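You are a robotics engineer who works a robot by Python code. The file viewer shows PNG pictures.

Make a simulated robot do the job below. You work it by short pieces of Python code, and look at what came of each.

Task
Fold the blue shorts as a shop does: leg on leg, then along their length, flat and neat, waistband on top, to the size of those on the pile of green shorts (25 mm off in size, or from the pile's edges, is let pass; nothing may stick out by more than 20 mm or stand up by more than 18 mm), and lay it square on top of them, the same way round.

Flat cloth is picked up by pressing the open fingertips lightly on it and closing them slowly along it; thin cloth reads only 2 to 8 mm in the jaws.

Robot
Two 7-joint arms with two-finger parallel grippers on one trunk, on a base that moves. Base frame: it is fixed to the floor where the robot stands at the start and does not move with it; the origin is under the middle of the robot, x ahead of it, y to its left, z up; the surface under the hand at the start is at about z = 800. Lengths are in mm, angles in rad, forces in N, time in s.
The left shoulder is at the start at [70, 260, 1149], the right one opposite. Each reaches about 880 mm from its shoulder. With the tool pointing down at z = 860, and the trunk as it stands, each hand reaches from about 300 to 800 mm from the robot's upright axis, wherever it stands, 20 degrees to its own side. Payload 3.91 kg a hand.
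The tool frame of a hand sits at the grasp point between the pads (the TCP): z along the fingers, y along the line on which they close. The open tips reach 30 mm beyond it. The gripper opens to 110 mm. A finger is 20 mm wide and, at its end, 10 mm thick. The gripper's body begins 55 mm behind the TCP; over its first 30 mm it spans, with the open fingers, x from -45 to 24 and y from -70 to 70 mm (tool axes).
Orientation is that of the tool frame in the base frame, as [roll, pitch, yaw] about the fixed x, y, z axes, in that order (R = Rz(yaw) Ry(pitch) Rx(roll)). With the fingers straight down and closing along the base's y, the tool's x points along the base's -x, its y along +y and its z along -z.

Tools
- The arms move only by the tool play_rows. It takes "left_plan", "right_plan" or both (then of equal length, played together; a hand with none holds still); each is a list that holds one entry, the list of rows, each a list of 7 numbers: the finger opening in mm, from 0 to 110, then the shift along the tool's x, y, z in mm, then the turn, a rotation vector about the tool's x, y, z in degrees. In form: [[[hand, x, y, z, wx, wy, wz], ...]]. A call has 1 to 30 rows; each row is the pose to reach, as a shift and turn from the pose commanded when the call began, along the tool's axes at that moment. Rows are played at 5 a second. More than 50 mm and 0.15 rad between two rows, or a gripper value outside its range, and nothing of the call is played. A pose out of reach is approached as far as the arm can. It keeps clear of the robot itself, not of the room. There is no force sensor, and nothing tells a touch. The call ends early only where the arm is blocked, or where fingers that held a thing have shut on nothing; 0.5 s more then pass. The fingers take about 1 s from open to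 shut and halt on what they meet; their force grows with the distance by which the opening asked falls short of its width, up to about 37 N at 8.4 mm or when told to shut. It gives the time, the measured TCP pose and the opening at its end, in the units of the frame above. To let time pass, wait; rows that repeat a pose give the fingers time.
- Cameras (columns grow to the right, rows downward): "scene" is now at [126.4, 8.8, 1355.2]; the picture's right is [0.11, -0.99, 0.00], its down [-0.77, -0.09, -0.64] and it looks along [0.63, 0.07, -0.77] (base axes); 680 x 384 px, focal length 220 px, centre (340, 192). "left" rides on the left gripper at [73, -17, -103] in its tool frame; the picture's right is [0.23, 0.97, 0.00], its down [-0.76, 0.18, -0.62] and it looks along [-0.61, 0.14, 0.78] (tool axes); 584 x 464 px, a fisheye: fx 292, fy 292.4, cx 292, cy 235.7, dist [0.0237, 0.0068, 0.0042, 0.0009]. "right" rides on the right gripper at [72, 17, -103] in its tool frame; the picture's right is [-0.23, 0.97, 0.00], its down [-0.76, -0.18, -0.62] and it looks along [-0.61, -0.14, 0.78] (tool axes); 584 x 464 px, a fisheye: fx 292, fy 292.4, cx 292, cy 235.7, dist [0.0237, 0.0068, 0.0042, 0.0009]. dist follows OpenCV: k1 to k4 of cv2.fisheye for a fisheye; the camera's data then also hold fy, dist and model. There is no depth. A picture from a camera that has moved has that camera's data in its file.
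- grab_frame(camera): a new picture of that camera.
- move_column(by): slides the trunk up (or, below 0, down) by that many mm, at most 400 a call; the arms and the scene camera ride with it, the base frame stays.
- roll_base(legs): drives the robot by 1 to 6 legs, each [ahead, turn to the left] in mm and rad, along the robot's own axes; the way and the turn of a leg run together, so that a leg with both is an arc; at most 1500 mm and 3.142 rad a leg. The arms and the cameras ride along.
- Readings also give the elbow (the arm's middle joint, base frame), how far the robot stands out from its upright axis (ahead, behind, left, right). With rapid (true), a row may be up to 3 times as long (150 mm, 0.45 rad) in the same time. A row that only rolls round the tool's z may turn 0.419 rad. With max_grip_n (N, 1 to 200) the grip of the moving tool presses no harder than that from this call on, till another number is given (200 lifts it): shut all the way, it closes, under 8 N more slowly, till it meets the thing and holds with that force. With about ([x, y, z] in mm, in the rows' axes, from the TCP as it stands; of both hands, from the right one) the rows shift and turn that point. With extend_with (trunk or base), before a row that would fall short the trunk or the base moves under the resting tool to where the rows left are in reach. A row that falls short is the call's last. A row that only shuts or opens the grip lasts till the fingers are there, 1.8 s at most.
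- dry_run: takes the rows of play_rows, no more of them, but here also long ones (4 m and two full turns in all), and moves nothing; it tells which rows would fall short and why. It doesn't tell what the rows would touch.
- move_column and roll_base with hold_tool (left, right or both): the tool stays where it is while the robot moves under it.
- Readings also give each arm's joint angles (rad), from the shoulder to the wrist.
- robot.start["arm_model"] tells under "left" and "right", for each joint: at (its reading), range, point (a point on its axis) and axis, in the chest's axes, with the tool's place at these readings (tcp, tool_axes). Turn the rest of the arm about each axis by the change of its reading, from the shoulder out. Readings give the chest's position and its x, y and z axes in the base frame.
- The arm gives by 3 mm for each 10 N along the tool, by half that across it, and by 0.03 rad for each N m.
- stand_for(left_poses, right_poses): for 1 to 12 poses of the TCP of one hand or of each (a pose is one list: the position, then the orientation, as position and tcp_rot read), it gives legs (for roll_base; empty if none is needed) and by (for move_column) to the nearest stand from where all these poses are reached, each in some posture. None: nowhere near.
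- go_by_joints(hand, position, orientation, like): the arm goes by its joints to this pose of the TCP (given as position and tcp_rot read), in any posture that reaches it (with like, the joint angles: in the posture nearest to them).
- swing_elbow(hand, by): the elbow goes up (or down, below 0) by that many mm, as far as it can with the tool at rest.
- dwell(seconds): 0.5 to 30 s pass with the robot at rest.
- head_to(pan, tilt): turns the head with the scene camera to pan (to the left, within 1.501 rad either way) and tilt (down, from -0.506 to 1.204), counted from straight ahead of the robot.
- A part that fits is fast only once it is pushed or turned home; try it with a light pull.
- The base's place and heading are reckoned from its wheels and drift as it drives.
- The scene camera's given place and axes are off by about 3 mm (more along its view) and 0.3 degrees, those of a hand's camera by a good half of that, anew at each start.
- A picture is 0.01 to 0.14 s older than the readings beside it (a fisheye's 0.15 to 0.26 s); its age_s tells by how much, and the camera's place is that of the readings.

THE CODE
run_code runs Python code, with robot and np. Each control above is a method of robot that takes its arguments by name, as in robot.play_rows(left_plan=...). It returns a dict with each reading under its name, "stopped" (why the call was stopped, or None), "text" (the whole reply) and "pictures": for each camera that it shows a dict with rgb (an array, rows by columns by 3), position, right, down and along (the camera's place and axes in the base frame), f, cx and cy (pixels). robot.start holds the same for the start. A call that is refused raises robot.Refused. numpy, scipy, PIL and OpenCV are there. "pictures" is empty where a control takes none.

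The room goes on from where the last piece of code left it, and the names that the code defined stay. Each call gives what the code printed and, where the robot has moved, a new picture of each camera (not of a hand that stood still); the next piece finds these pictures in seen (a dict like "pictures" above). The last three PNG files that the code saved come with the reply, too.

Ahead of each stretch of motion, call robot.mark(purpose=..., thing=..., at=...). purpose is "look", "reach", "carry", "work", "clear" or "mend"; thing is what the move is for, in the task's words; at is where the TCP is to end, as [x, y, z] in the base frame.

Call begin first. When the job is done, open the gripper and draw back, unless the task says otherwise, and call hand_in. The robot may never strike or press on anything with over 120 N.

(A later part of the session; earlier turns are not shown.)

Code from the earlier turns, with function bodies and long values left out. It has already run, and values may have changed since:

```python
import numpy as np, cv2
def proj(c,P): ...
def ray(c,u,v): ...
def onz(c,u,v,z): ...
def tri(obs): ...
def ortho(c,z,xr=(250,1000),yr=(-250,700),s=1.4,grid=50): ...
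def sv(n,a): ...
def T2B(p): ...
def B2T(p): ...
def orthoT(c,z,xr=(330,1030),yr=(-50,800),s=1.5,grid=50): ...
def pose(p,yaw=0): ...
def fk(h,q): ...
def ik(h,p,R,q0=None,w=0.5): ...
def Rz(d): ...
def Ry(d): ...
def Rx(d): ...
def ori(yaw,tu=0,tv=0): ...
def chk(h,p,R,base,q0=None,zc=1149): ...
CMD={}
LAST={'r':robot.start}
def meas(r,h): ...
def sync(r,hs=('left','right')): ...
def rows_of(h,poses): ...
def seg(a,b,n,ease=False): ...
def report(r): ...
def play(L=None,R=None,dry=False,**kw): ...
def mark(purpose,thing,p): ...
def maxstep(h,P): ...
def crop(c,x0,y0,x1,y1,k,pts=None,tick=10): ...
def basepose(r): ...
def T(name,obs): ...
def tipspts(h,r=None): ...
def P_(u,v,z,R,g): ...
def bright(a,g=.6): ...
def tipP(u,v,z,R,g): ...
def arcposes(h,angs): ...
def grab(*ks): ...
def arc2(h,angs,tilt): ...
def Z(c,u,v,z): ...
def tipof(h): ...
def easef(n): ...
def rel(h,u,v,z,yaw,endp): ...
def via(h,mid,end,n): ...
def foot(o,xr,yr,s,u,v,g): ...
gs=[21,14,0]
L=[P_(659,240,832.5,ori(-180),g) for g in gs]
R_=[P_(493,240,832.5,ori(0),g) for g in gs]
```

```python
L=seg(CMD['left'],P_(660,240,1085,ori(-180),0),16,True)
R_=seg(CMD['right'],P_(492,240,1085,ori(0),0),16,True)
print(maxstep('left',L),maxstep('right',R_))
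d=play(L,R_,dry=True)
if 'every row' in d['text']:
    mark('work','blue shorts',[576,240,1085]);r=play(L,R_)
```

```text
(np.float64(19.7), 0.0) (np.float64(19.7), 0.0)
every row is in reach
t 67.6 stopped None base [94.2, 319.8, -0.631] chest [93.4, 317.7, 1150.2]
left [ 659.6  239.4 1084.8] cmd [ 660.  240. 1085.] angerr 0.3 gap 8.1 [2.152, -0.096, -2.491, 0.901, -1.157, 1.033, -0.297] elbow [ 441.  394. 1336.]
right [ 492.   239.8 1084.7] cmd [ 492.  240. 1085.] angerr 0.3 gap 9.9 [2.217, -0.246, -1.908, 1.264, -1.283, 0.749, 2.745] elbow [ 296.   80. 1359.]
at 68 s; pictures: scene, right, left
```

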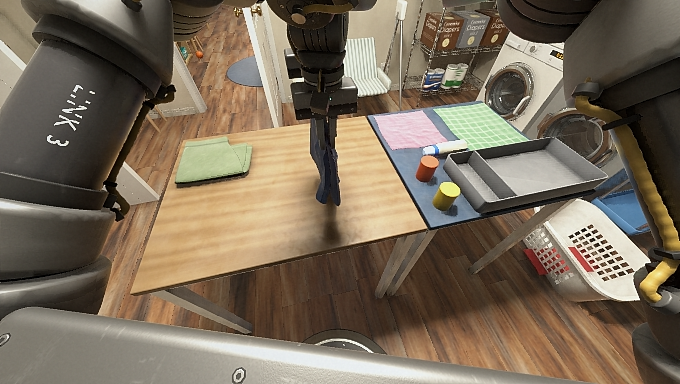

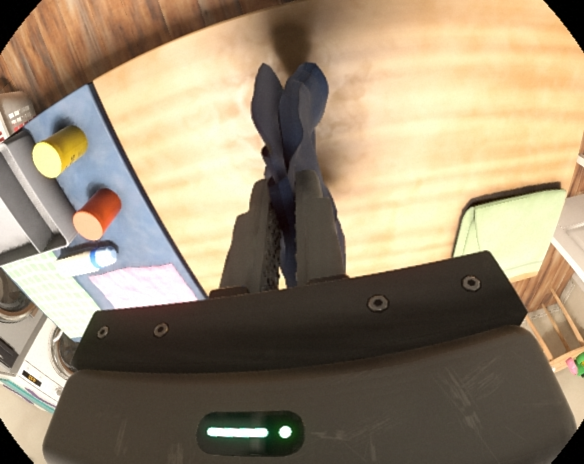

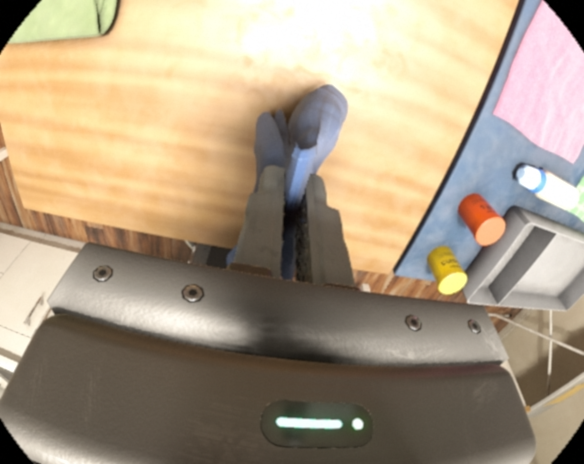

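```python
P14=dict(seen)
sv('a.png',bright(crop(P14['left'],200,60,380,290,5),.8))
sv('b.png',bright(crop(P14['right'],210,40,380,290,5),.7))
sv('c.png',bright(crop(P14['scene'],290,100,370,220,9),.7))
qL=np.array(LAST['r']['left_joint angles']);qR=np.array(LAST['r']['right_joint angles'])
for base in [(150,440,12),(160,420,16),(140,480,8),(170,390,18)]:
    for (u,z,t) in [(940,1060,35),(725,848,50),(680,850,45)]:
        p,R,_=tipP(u,693,z,ori(-90,t),0);q1=chk('left',p,R,base,np.r_[qL[:6],1])
        p,R,_=tipP(u,525,z,ori(90,t),0);q2=chk('right',p,R,base,np.r_[qR[:6],1.5])
```

```text
left [ 923.  693. 1085.] (150, 440, 12) err 0.0 [ 1.99 -0.11 -2.44  0.65 -0.71  0.55  0.94]
right [ 923.  525. 1085.] (150, 440, 12) err 0.0 [ 2.02 -0.22 -2.38  0.69 -1.02  0.4   1.26]
left [702. 693. 867.] (150, 440, 12) err 0.0 [ 1.88  0.25 -2.45  2.01 -0.52 -0.88  1.3 ]
right [702. 525. 867.] (150, 440, 12) err 0.0 [ 1.86 -0.33 -2.34  1.79 -1.29 -0.54  2.41]
left [659. 693. 871.] (150, 440, 12) err 0.0 [ 1.91  0.26 -2.41  2.14 -0.68 -0.85  1.45]
right [659. 525. 871.] (150, 440, 12) err 0.0 [ 1.9  -0.35 -2.28  1.9  -1.31 -0.46  2.5 ]
left [ 923.  693. 1085.] (160, 420, 16) err 0.0 [ 1.96 -0.19 -2.47  0.55 -0.68  0.63  0.92]
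right [ 923.  525. 1085.] (160, 420, 16) err 0.0 [ 2.07 -0.13 -2.35  0.86 -1.04  0.32  1.34]
left [702. 693. 867.] (160, 420, 16) err 0.0 [ 1.82  0.3  -2.34  1.98 -0.51 -0.86  1.13]
right [702. 525. 867.] (160, 420, 16) err 0.0 [ 1.87 -0.33 -2.35  1.82 -1.33 -0.51  2.51]
left [659. 693. 871.] (160, 420, 16) err 0.0 [ 1.85  0.32 -2.31  2.11 -0.68 -0.84  1.29]
right [659. 525. 871.] (160, 420, 16) err 0.0 [ 1.91 -0.36 -2.29  1.93 -1.34 -0.43  2.59]
left [ 923.  693. 1085.] (140, 480, 8) err 0.0 [ 2.01 -0.09 -2.43  0.72 -0.74  0.5   0.99]
right [ 923.  525. 1085.] (140, 480, 8) err 0.0 [ 1.99 -0.25 -2.41  0.61 -0.98  0.45  1.19]
left [702. 693. 867.] (140, 480, 8) err 0.0 [ 1.89  0.18 -2.44  2.02 -0.68 -0.9   1.52]
right [702. 525. 867.] (140, 480, 8) err 0.0 [ 1.86 -0.28 -2.33  1.82 -1.25 -0.61  2.32]
left [659. 693. 871.] (140, 480, 8) err 0.0 [ 1.92  0.17 -2.42  2.15 -0.81 -0.86  1.69]
right [659. 525. 871.] (140, 480, 8) err 0.0 [ 1.9  -0.3  -2.28  1.93 -1.28 -0.53  2.42]
left [ 923.  693. 1085.] (170, 390, 18) err 0.0 [ 1.96 -0.17 -2.47  0.56 -0.66  0.64  0.88]
right [ 923.  525. 1085.] (170, 390, 18) err 0.0 [ 2.07 -0.15 -2.35  0.85 -1.07  0.32  1.38]
left [702. 693. 867.] (170, 390, 18) err 0.0 [ 1.82  0.36 -2.36  1.98 -0.41 -0.83  1.  ]
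right [702. 525. 867.] (170, 390, 18) err 0.0 [ 1.86 -0.37 -2.34  1.77 -1.35 -0.46  2.53]
left [659. 693. 871.] (170, 390, 18) err 0.0 [ 1.84  0.4  -2.3   2.11 -0.6  -0.82  1.13]
right [659. 525. 871.] (170, 390, 18) err 0.0 [ 1.87 -0.37 -2.24  1.87 -1.41 -0.39  2.6 ]
at 68 s; pictures: a.png, b.png, c.png
```

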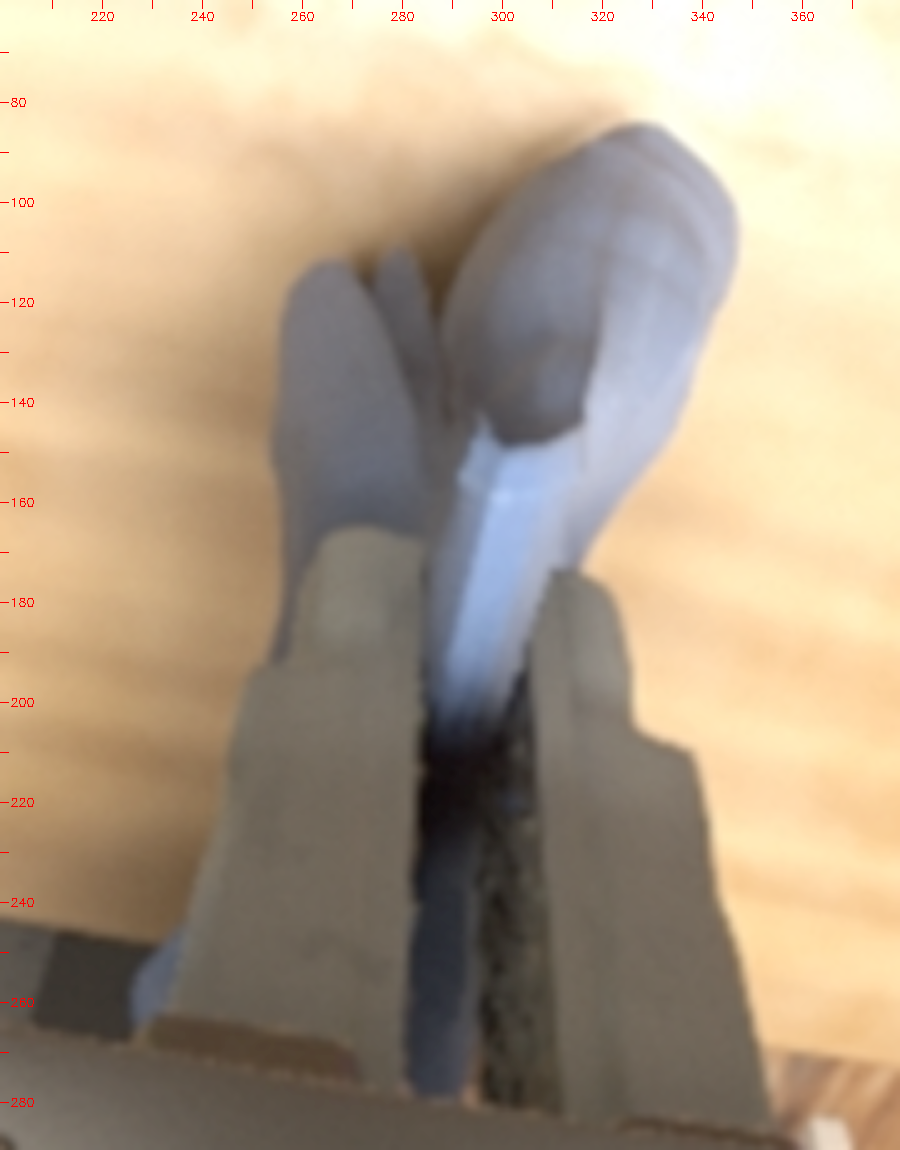

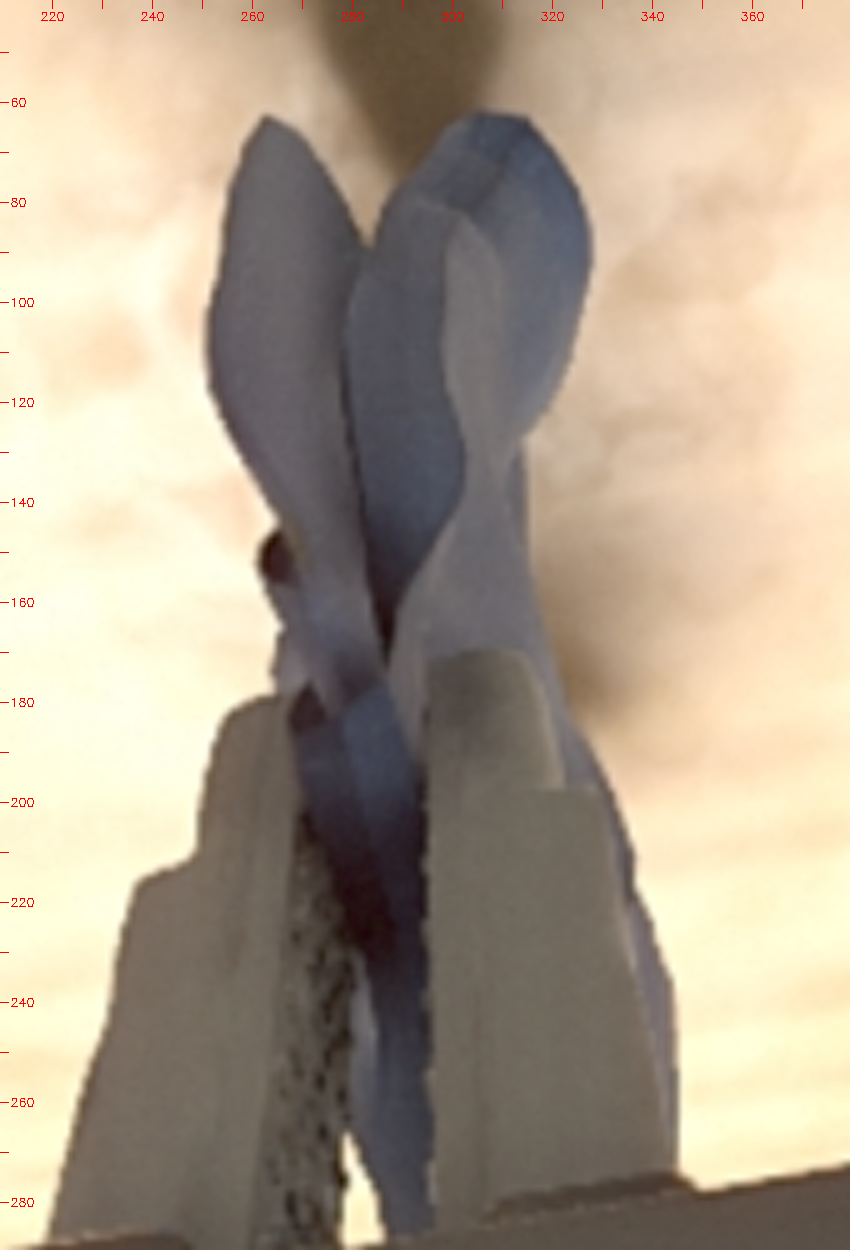

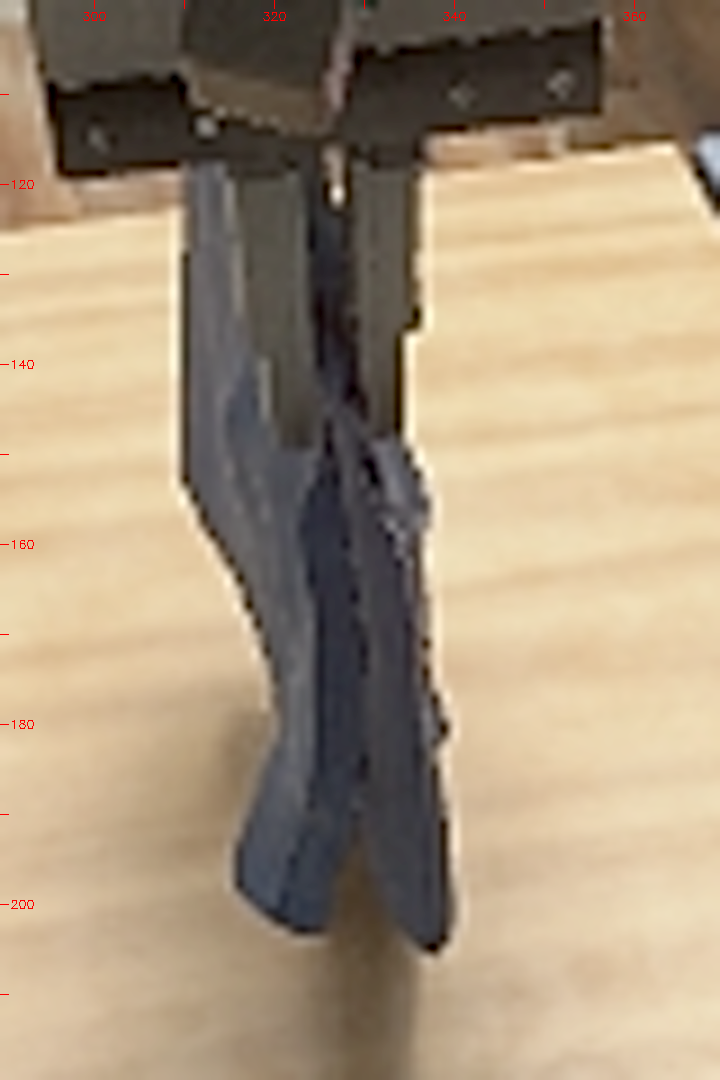

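```python
b0=basepose(LAST['r']);hD=15.
mid0=np.array([576,240,1085.]);mid1=np.r_[b0[:2],0]+Rz(b0[2])@[630,0,1098]
dA=90-(hD-b0[2])
L=[];R_=[]
for f in easef(14):
    m=mid0+(mid1-mid0)*f;Q=Rz(dA*f)
    L.append((m+Q@[84,0,0],Q@ori(-180),0.));R_.append((m+Q@[-84,0,0],Q@ori(0),0.))
print(maxstep('left',L),maxstep('right',R_))
d=play(L,R_,dry=True)
if 'every row' in d['text']:
    mark('carry','blue shorts',[900,610,1090]);r=play(L,R_)
    if not r['stopped']:
        r=robot.roll_base(legs=[[0,np.deg2rad(37-b0[2])],[187,np.deg2rad(-22)]]);LAST['r']=r;sync(r);report(r);print(basepose(r))
```

```text
(np.float64(5.7), 0.089) (np.float64(18.3), 0.089)
every row is in reach
t 73.2 stopped None base [94.2, 319.8, -0.631] chest [93.3, 317.4, 1149.2]
left [ 638.7  190.8 1097.4] cmd [ 640.2  191.7 1098. ] angerr 0.3 gap 7.8 [2.145, -0.237, -2.569, 0.768, -1.152, 1.18, 0.7] elbow [ 418.  349. 1325.]
right [ 545.1   52.2 1098.1] cmd [ 544.9   53.3 1098. ] angerr 0.3 gap 9.3 [2.258, -0.072, -2.347, 1.155, -1.087, 0.946, 1.457] elbow [ 282.    9. 1371.]
t 78.0 stopped None base [277.5, 345.7, -0.059] chest [276.8, 343.0, 1149.5]
left [ 782.3  633.3 1098.5] cmd [ 782.3  633.3 1098.5] angerr 0.0 gap 7.5 [2.14, -0.237, -2.555, 0.754, -1.185, 1.169, 0.665] elbow [ 513.  646. 1324.]
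right [ 777.6  466.5 1098.6] cmd [ 777.6  466.5 1098.6] angerr 0.0 gap 7.5 [2.258, -0.075, -2.349, 1.155, -1.089, 0.946, 1.449] elbow [ 581.  289. 1371.]
[167.17 410.57  13.22]
at 78 s; pictures: scene, right, left
```

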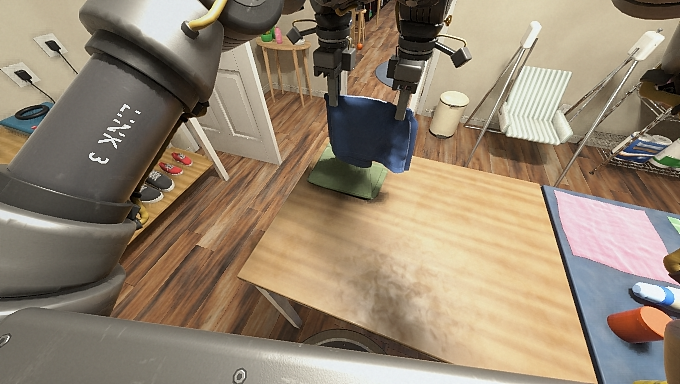

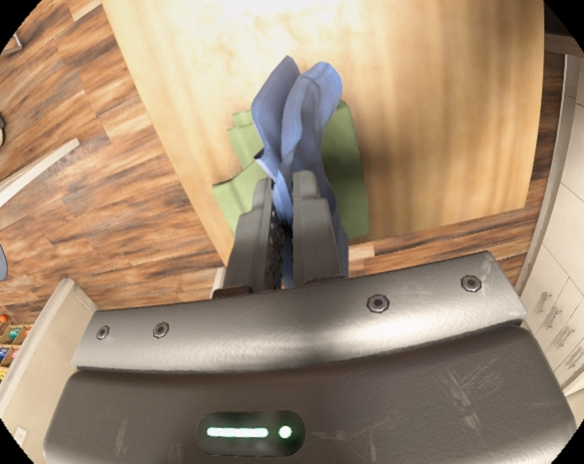

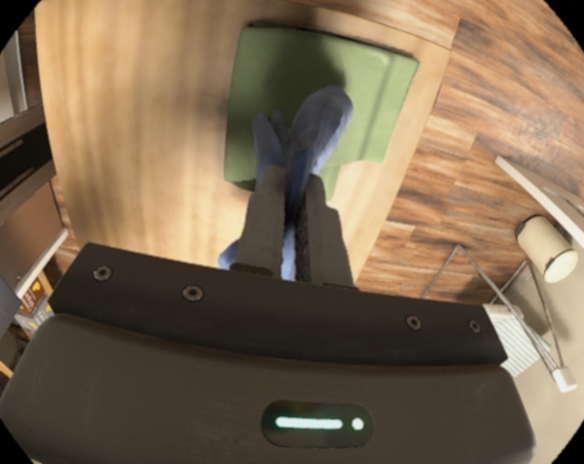

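```python
P15=dict(seen)
xr,yr=(640,1010),(400,790)
sv('a.png',bright(orthoT(P15['left'],828,xr,yr,2.8),.8))
sv('b.png',orthoT(P15['right'],828,xr,yr,2.8))
def vert(c,u,vr=(360,720),zr=(800,1150),s=3):
    vs=np.arange(vr[1],vr[0],-1/s);zs=np.arange(zr[1],zr[0],-1/s)
    Zz,V=np.meshgrid(zs,vs,indexing='ij')
    uv=proj(c,T2B(np.stack([np.full_like(V,u),V,Zz],-1))).astype(np.float32)
    o=cv2.remap(np.ascontiguousarray(c['rgb']),uv[...,0],uv[...,1],cv2.INTER_CUBIC);o=bright(o,.65);g=o.copy()
    for z in range(zr[0],zr[1],50):
        r=int((zr[1]-z)*s);cv2.line(g,(0,r),(o.shape[1],r),(0,0,0),1);cv2.putText(o,str(z),(2,r-2),0,.45,(255,0,0),1)
    for v in range(vr[0]//50*50+50,vr[1],50):
        r=int((vr[1]-v)*s);cv2.line(g,(r,0),(r,o.shape[0]),(0,0,0),1);cv2.putText(o,str(v),(r+2,12),0,.45,(255,0,0),1)
    return cv2.addWeighted(o,.75,g,.25,0)
sv('c.png',vert(P15['scene'],775))
```

```text
at 78 s; pictures: a.png, b.png, c.png
```

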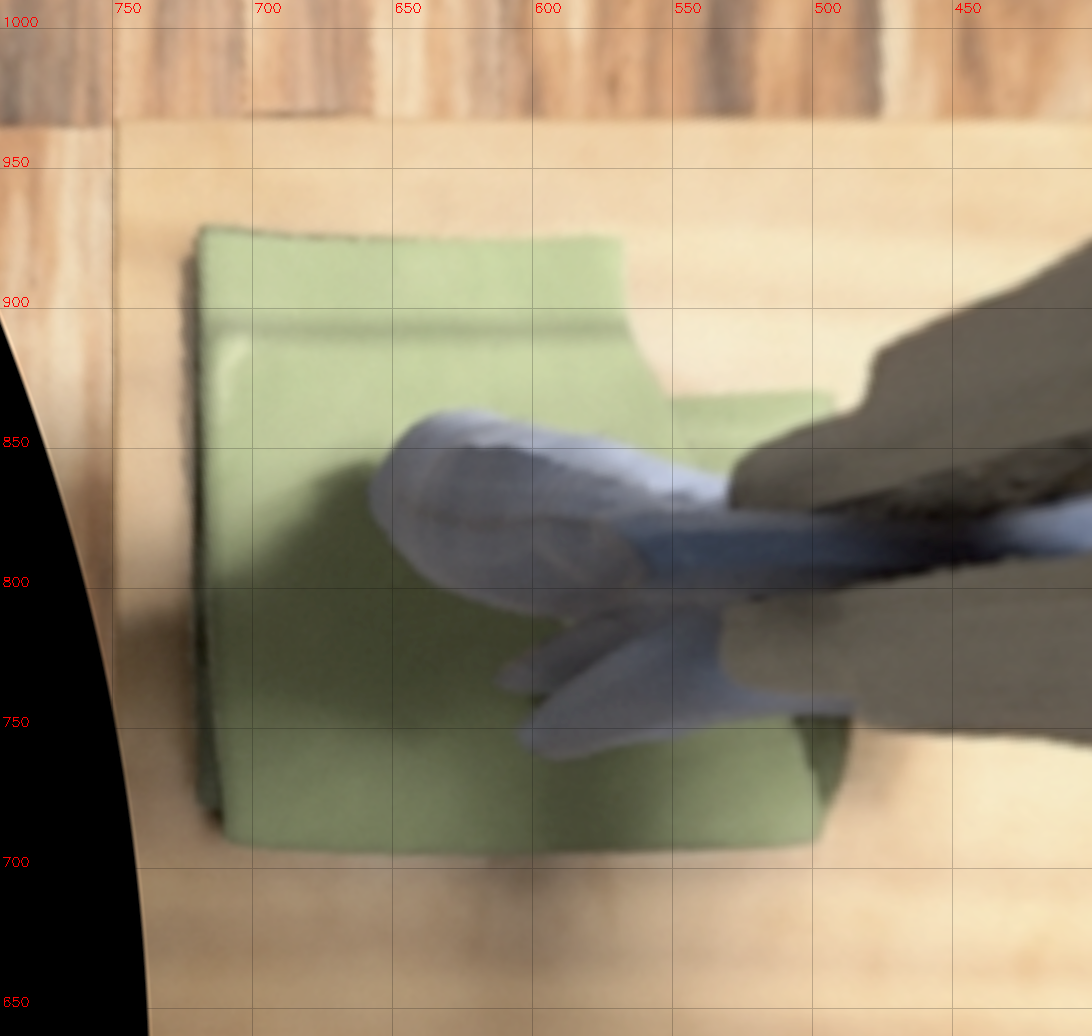

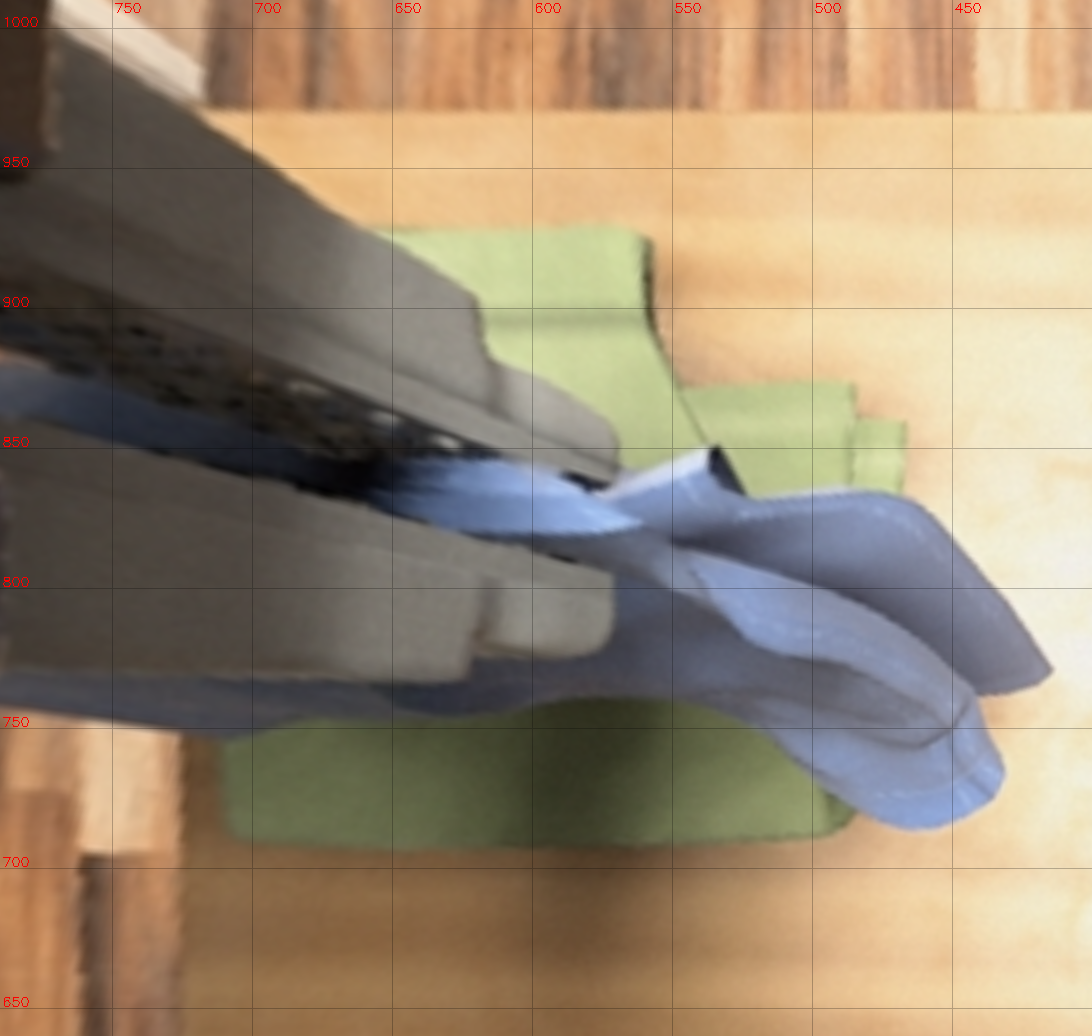

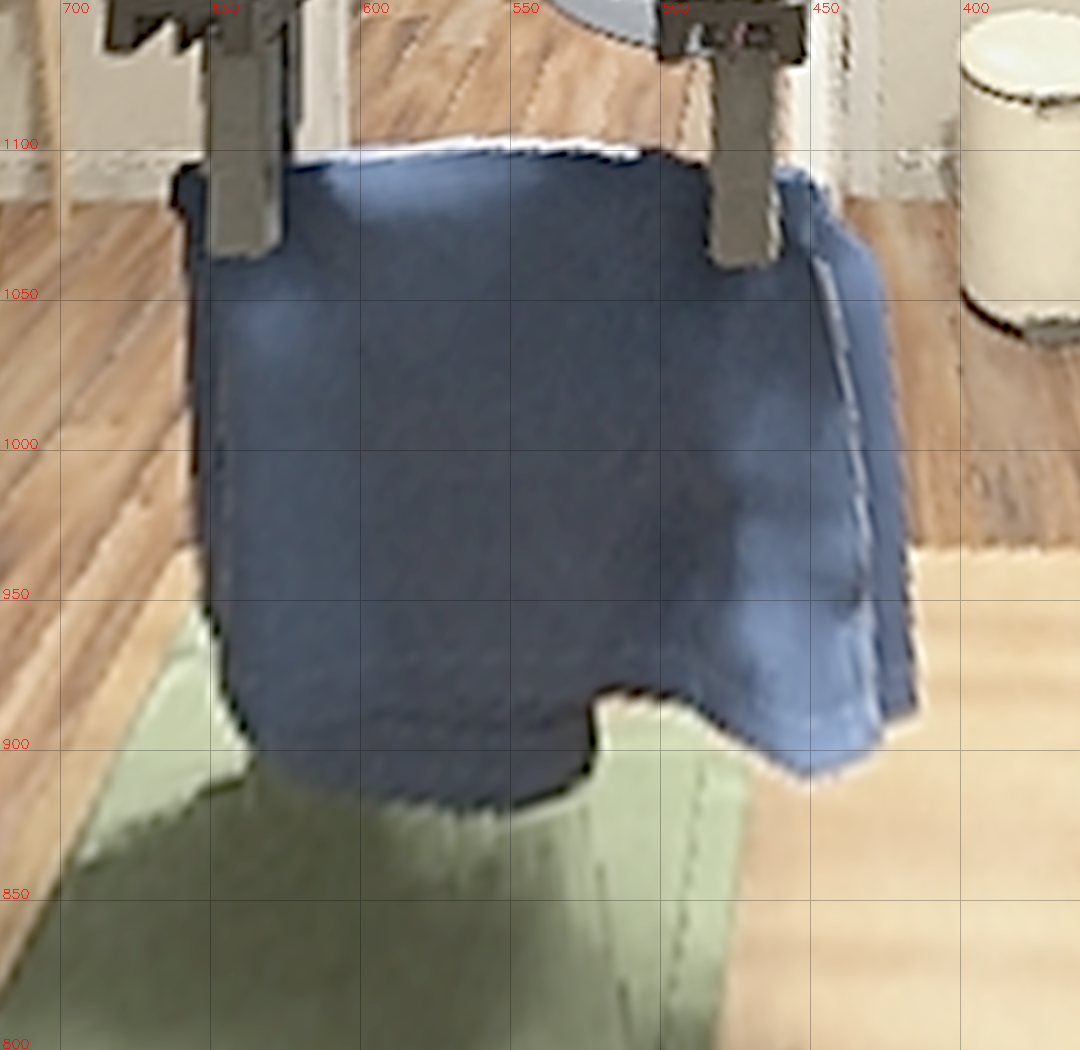

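```python
VL,VR=698.5,530.5
def pair(u,z,t,g=0,dv=0): return tipP(u,VL+dv,z,ori(-90,t),g),tipP(u,VR+dv,z,ori(90,t),g)
a,b=pair(950,1055,38)
L=seg(CMD['left'],a,14,True);R_=seg(CMD['right'],b,14,True)
from scipy.interpolate import PchipInterpolator
path=np.array([[950,1055,38],[925,1012,39],[893,975,41],[850,941,44],[810,908,46],[775,877,48],[750,858,50],[734,850,50]],float)
sl=np.r_[0,np.cumsum(np.linalg.norm(np.diff(path[:,:2],axis=0),axis=1))];pc=PchipInterpolator(sl/sl[-1],path)
lay=[pair(*pc(f)) for f in easef(12)]
out=[pair(734-s,851,50,20) for s in (25,50)]
print(maxstep('left',L),maxstep('right',R_))
d=play(L+[x[0] for x in lay+out],R_+[x[1] for x in lay+out],dry=True)
```

```text
(np.float64(14.6), 0.059) (np.float64(14.9), 0.059)
right hand would fall short: row 28 (row 28: joint 2, 5 at its end (1 is at the shoulder); short by 10.0 mm and 0.017 rad; the last pose is in reach with the trunk moved by 100.0 mm; with extend_with the robot looks for a place from which the rows are in reach)
at 81 s; pictures: scene
```

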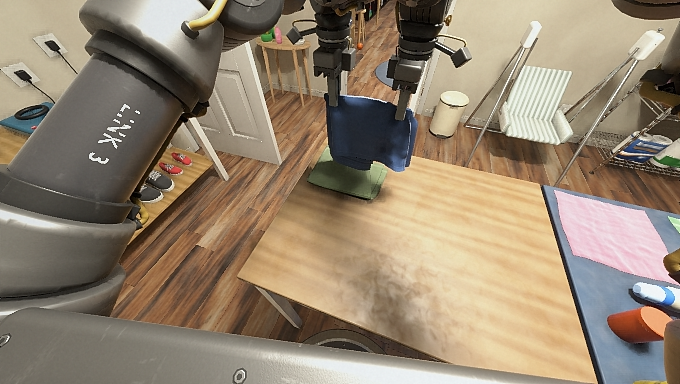

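```python
mark('carry','blue shorts',[711,614,869]);r=play(L,R_)
P16=dict(seen)
sv('a.png',bright(orthoT(P16['left'],828,xr,yr,2.8),.8))
sv('b.png',vert(P16['scene'],955,(420,780)))
```

```text
t 84.7 stopped None base [277.5, 345.7, -0.059] chest [278.0, 342.1, 1149.8]
left [ 932.6  698.1 1077.3] cmd [ 931.5  698.5 1078.6] angerr 0.4 gap 7.5 [1.955, 0.01, -2.19, 0.745, -0.82, 0.33, 0.745] elbow [ 530.  738. 1275.]
right [ 932.8  530.1 1077.4] cmd [ 931.5  530.5 1078.6] angerr 0.2 gap 7.5 [1.97, -0.25, -2.255, 0.634, -1.112, 0.248, 1.216] elbow [ 600.  361. 1272.]
at 85 s; pictures: scene, right, left, a.png, b.png
```

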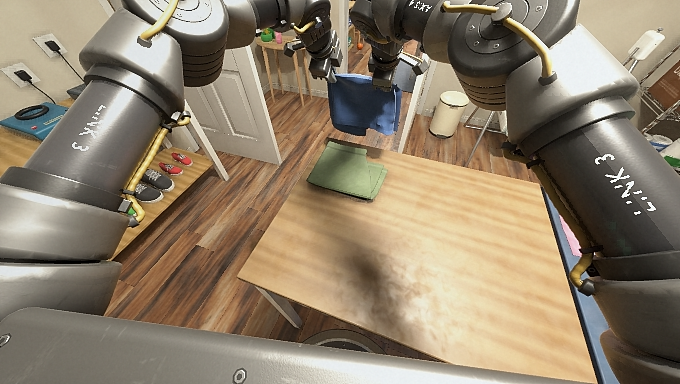

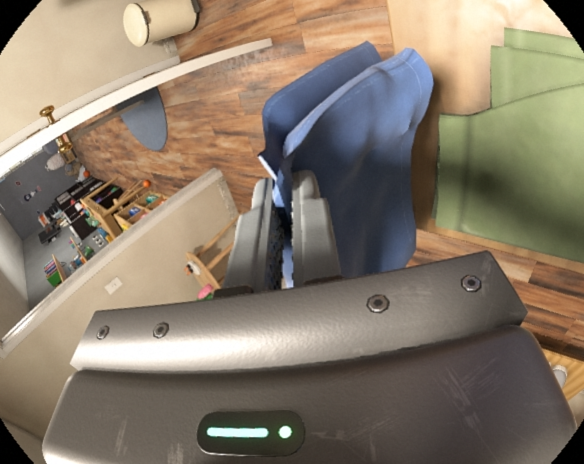

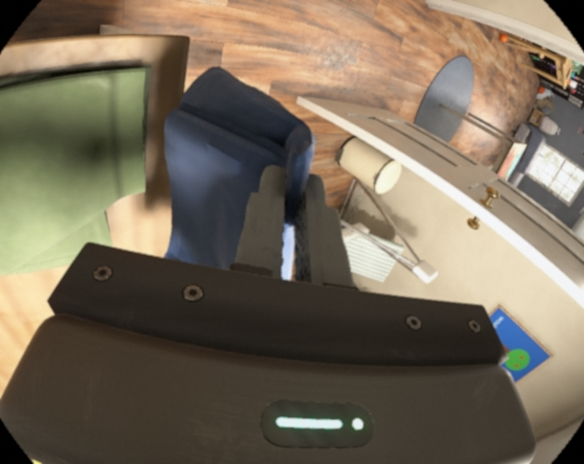

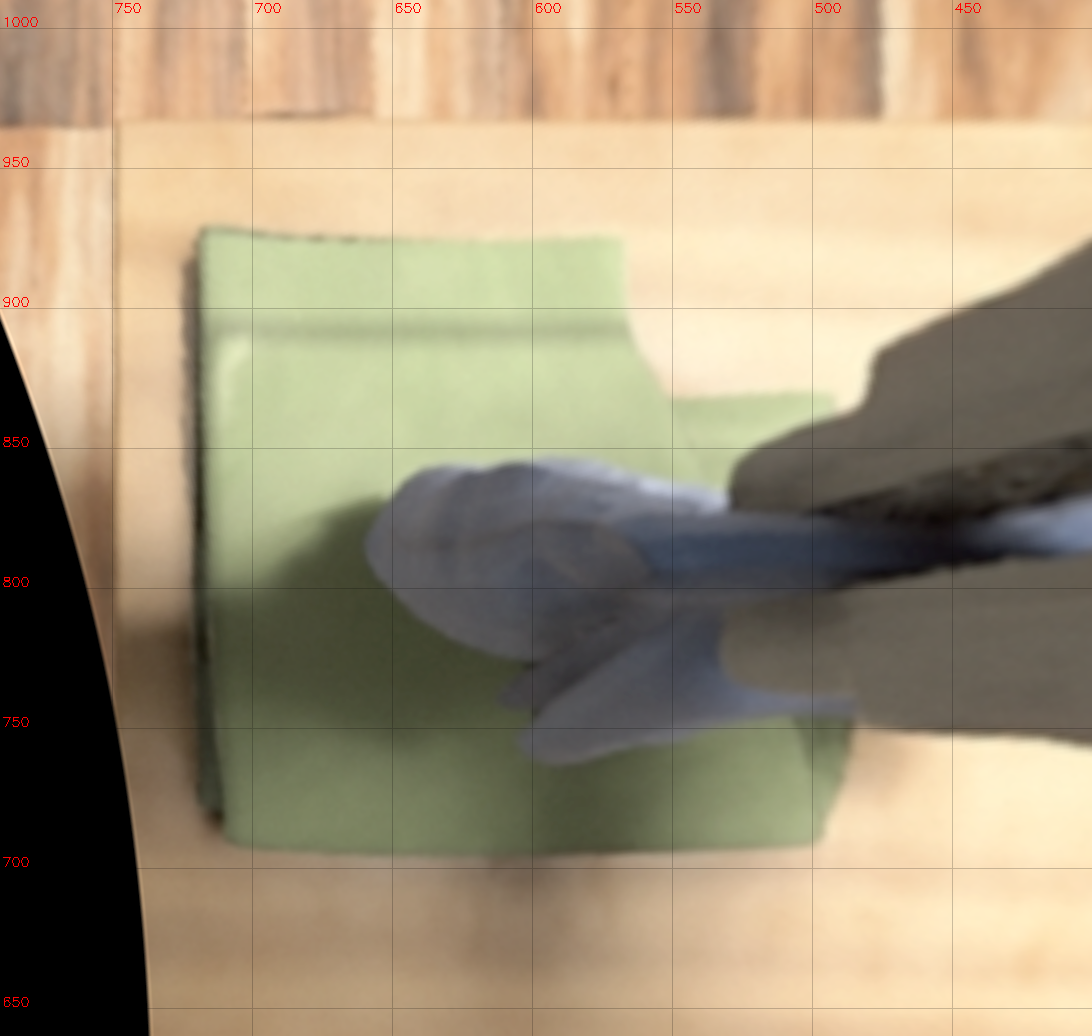

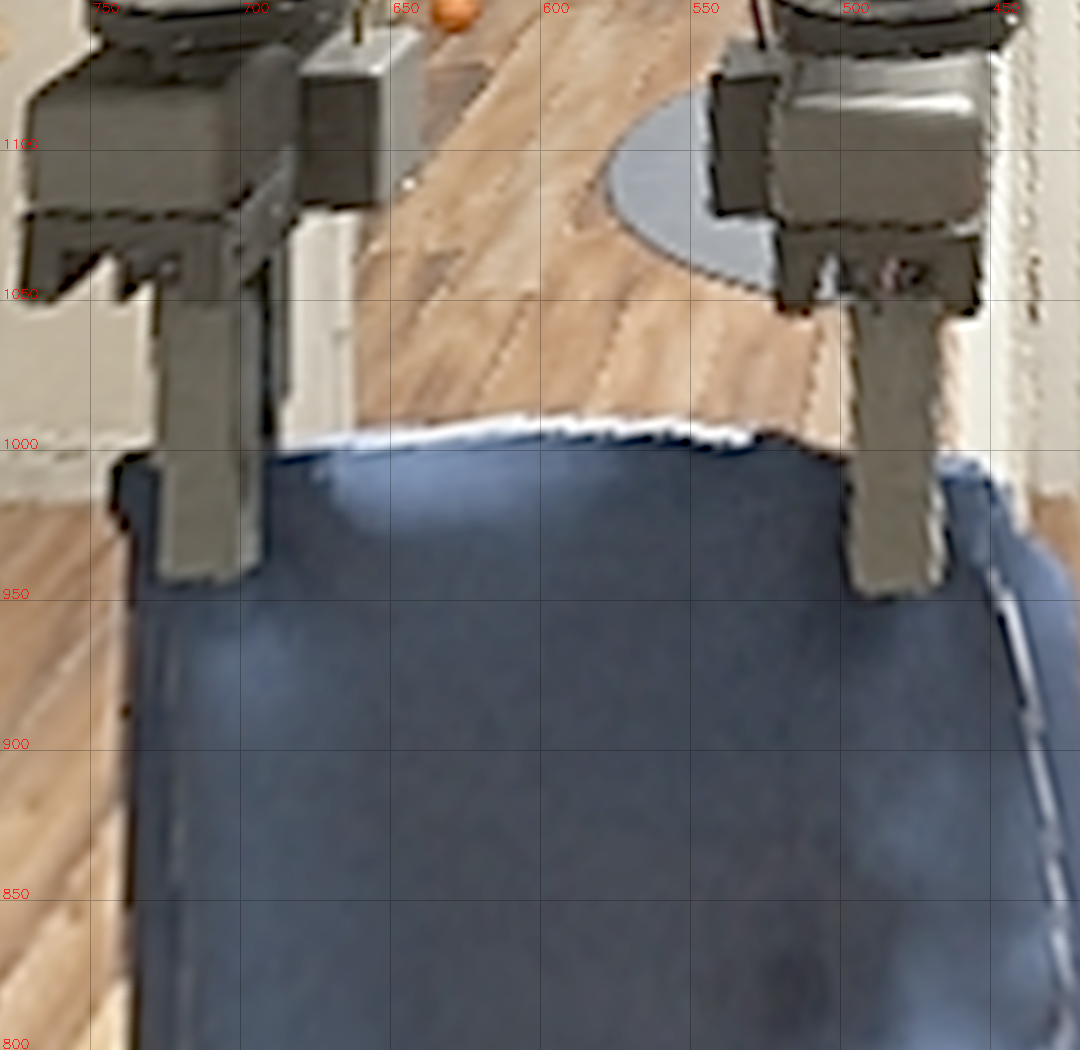

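```python
P16=dict(seen)
xr2=(700,1070)
sv('a.png',bright(orthoT(P16['left'],830,xr2,yr,2.8),.8))
sv('b.png',vert(P16['scene'],970,(420,780)))
sv('c.png',bright(orthoT(P16['right'],830,xr2,yr,2.8),.8))
T('waist bottom left',[(P16['left'],216,68),(P16['scene'],334,129)])
T('hem outer',[(P16['right'],412,48),(P16['scene'],392,134)])
```

```text
waist bottom left [1001.32  722.81  834.02] [array([-2.3, -3.1]), array([ 1. , -0.6])]
hem outer [926.57 484.98 913.84] [array([0.5, 6.6]), array([1.5, 0.4])]
at 85 s; pictures: a.png, b.png, c.png
```

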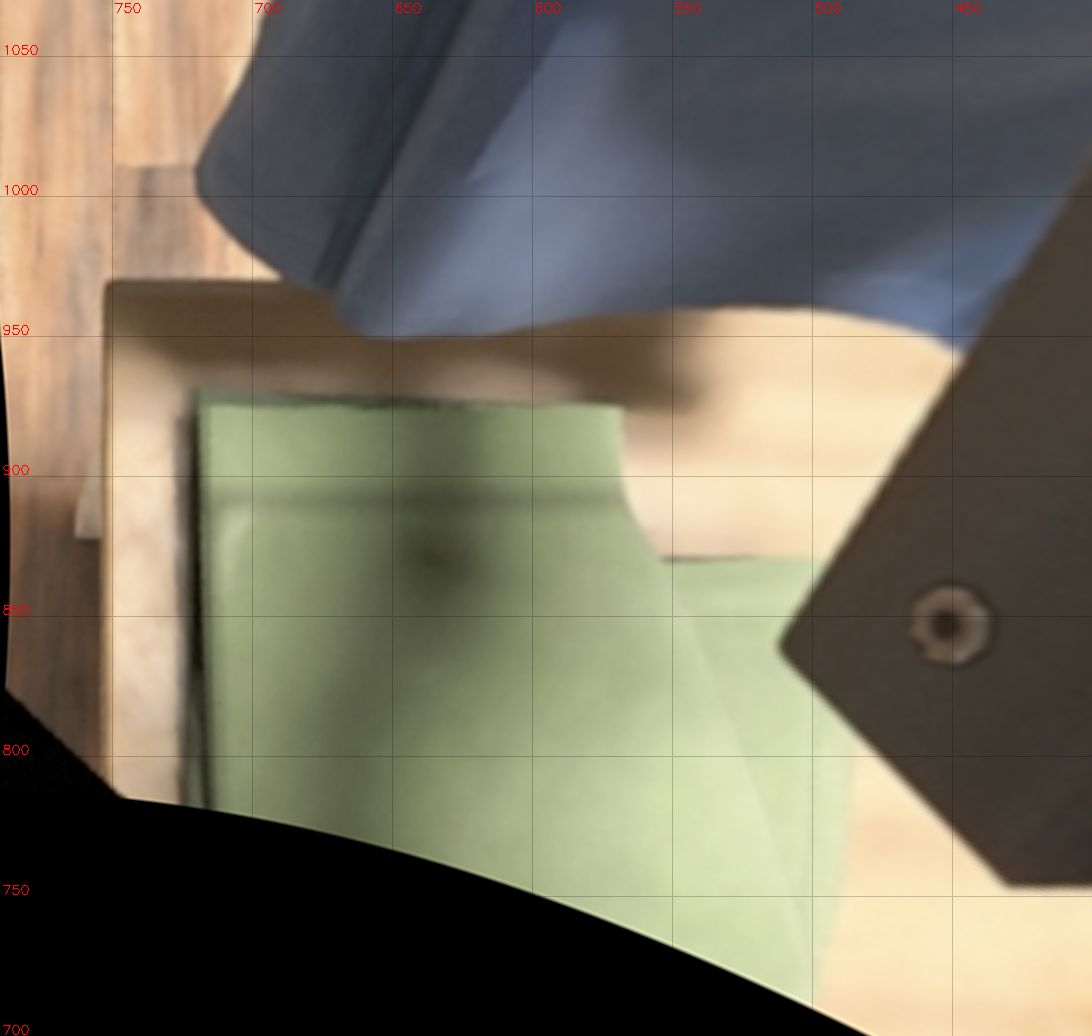

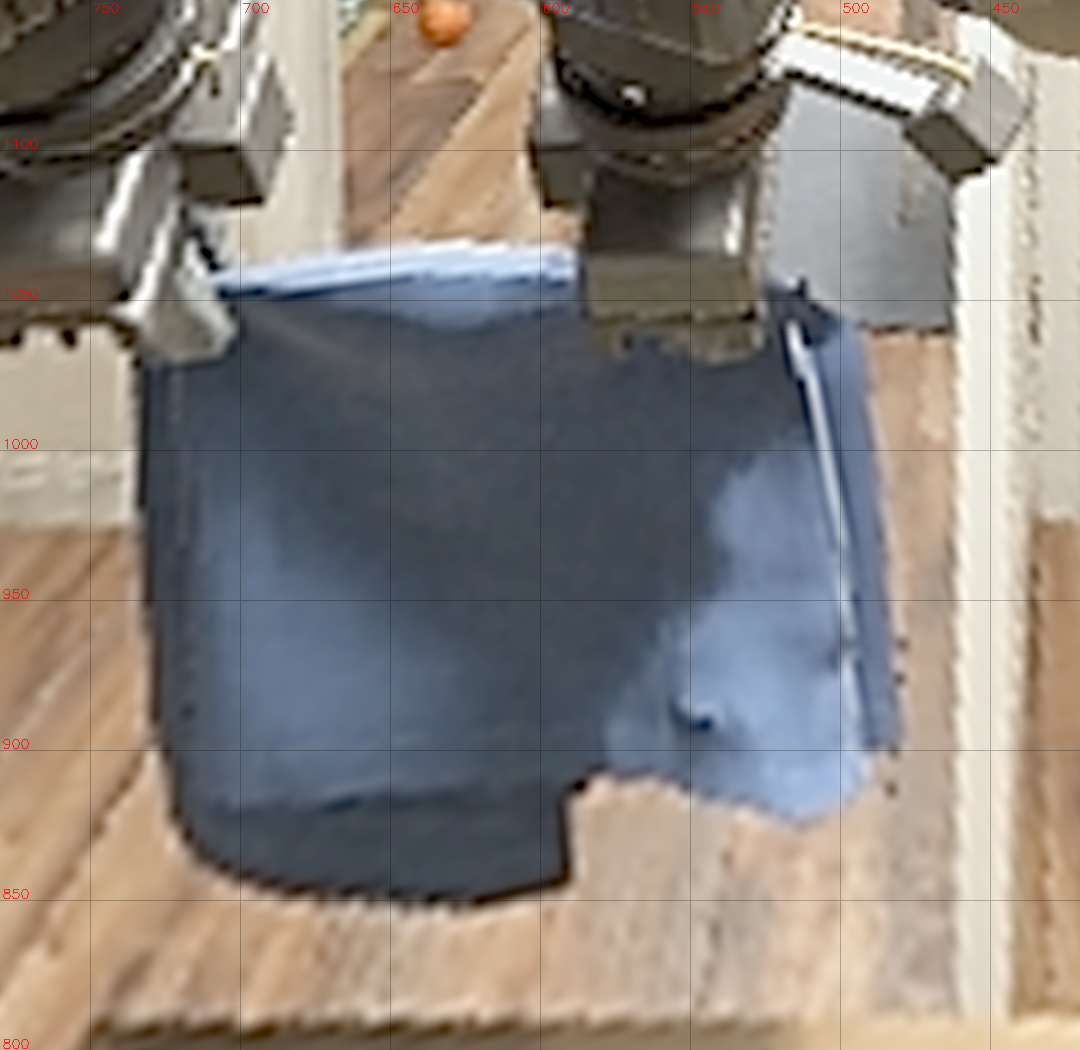

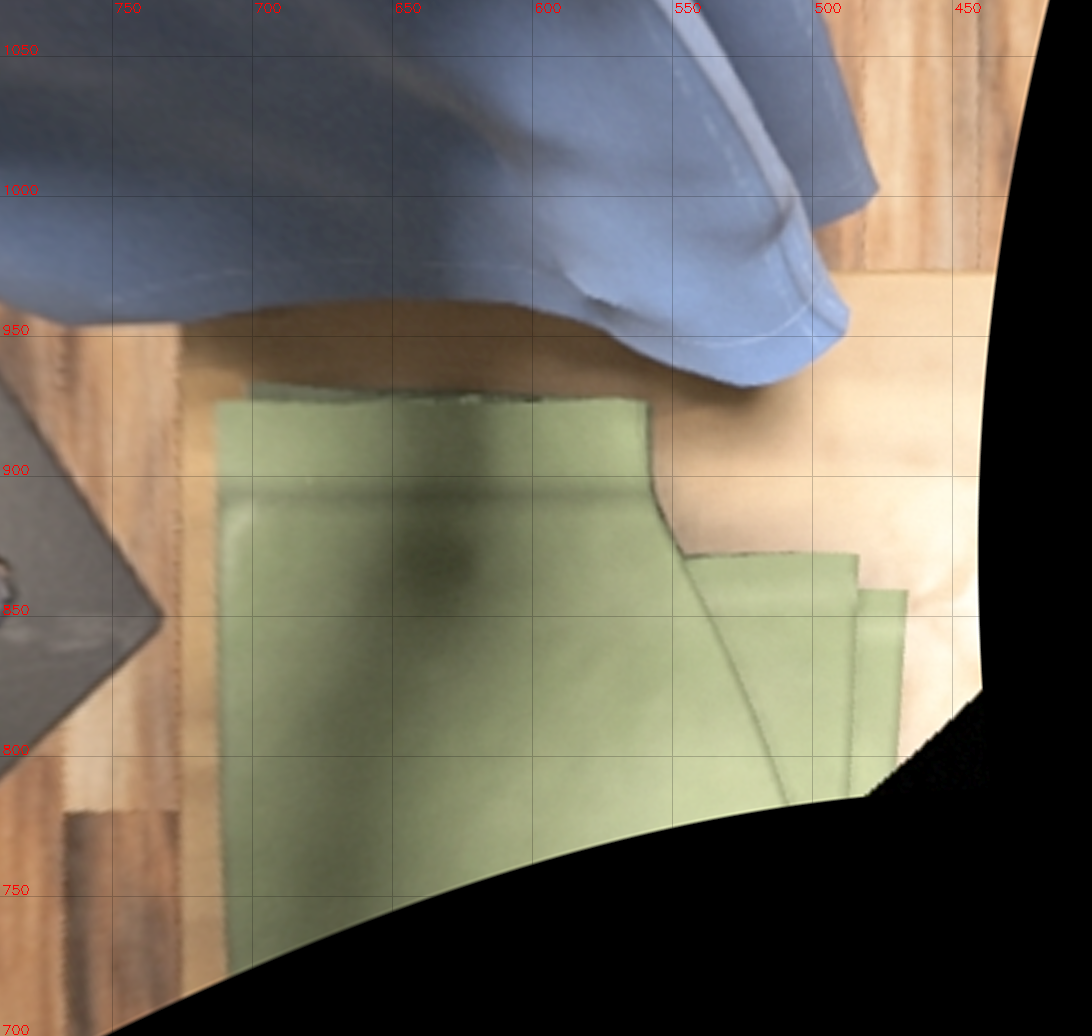

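```python
path=np.array([[950,1055,38],[940,1017,39],[920,992,40],[897,971,41],[850,937,44],[810,905,46],[775,875,48],[752,856,50],[737,846,50]],float)
sl=np.r_[0,np.cumsum(np.linalg.norm(np.diff(path[:,:2],axis=0),axis=1))];pc=PchipInterpolator(sl/sl[-1],path)
lay=[pair(*pc(f),dv=-1.5*f) for f in easef(24)]
L=[x[0] for x in lay];R_=[x[1] for x in lay]
print(maxstep('left',L),maxstep('right',R_))
d=play(L,R_,dry=True)
if 'every row' in d['text']:
    mark('carry','blue shorts',[714,613,865]);r=play(L,R_)
```

```text
(np.float64(17.0), 0.017) (np.float64(17.0), 0.017)
every row is in reach
t 90.9 stopped None base [277.5, 345.7, -0.059] chest [278.0, 342.2, 1150.7]
left [714.8 696.4 864.5] cmd [714.  697.  865.3] angerr 0.2 gap 7.5 [1.691, 0.508, -2.155, 1.997, -0.579, -0.894, 0.949] elbow [ 473.  912. 1175.]
right [715.4 528.9 865.1] cmd [714.  529.  865.3] angerr 0.3 gap 7.5 [1.794, -0.337, -2.253, 1.682, -1.374, -0.539, 2.351] elbow [ 598.  393. 1209.]
at 91 s; pictures: scene, right, left
```

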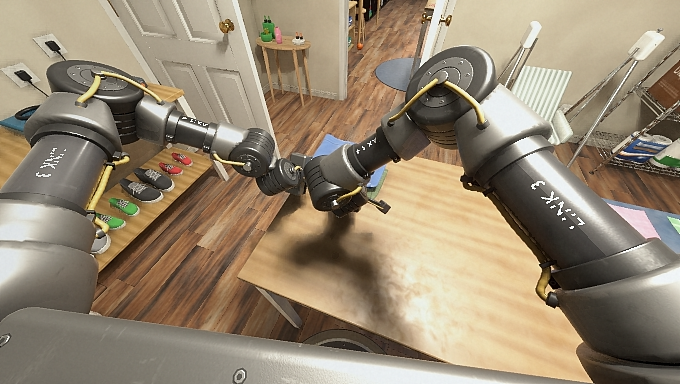

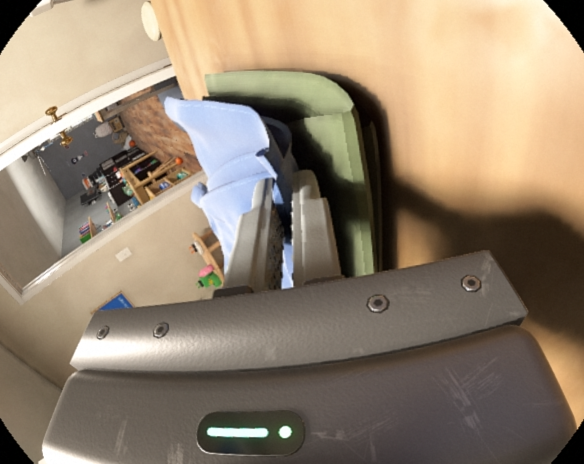

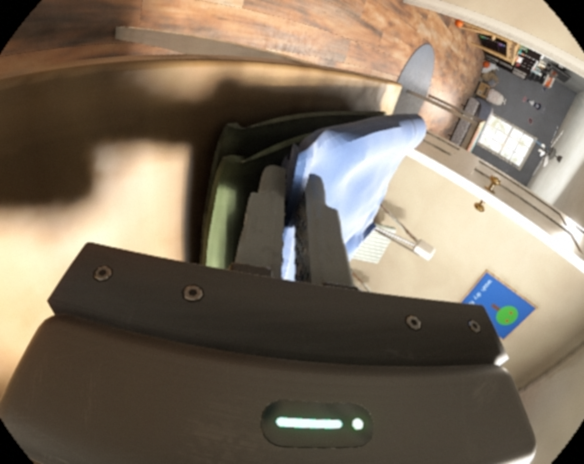

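```python
P17=dict(seen)
sv('a.png',bright(crop(P17['left'],190,80,450,290,5),.8))
sv('b.png',bright(crop(P17['right'],140,55,400,295,5),.8))
sv('c.png',bright(crop(P17['scene'],290,120,410,220,9),.8))
```

```text
at 91 s; pictures: a.png, b.png, c.png
```

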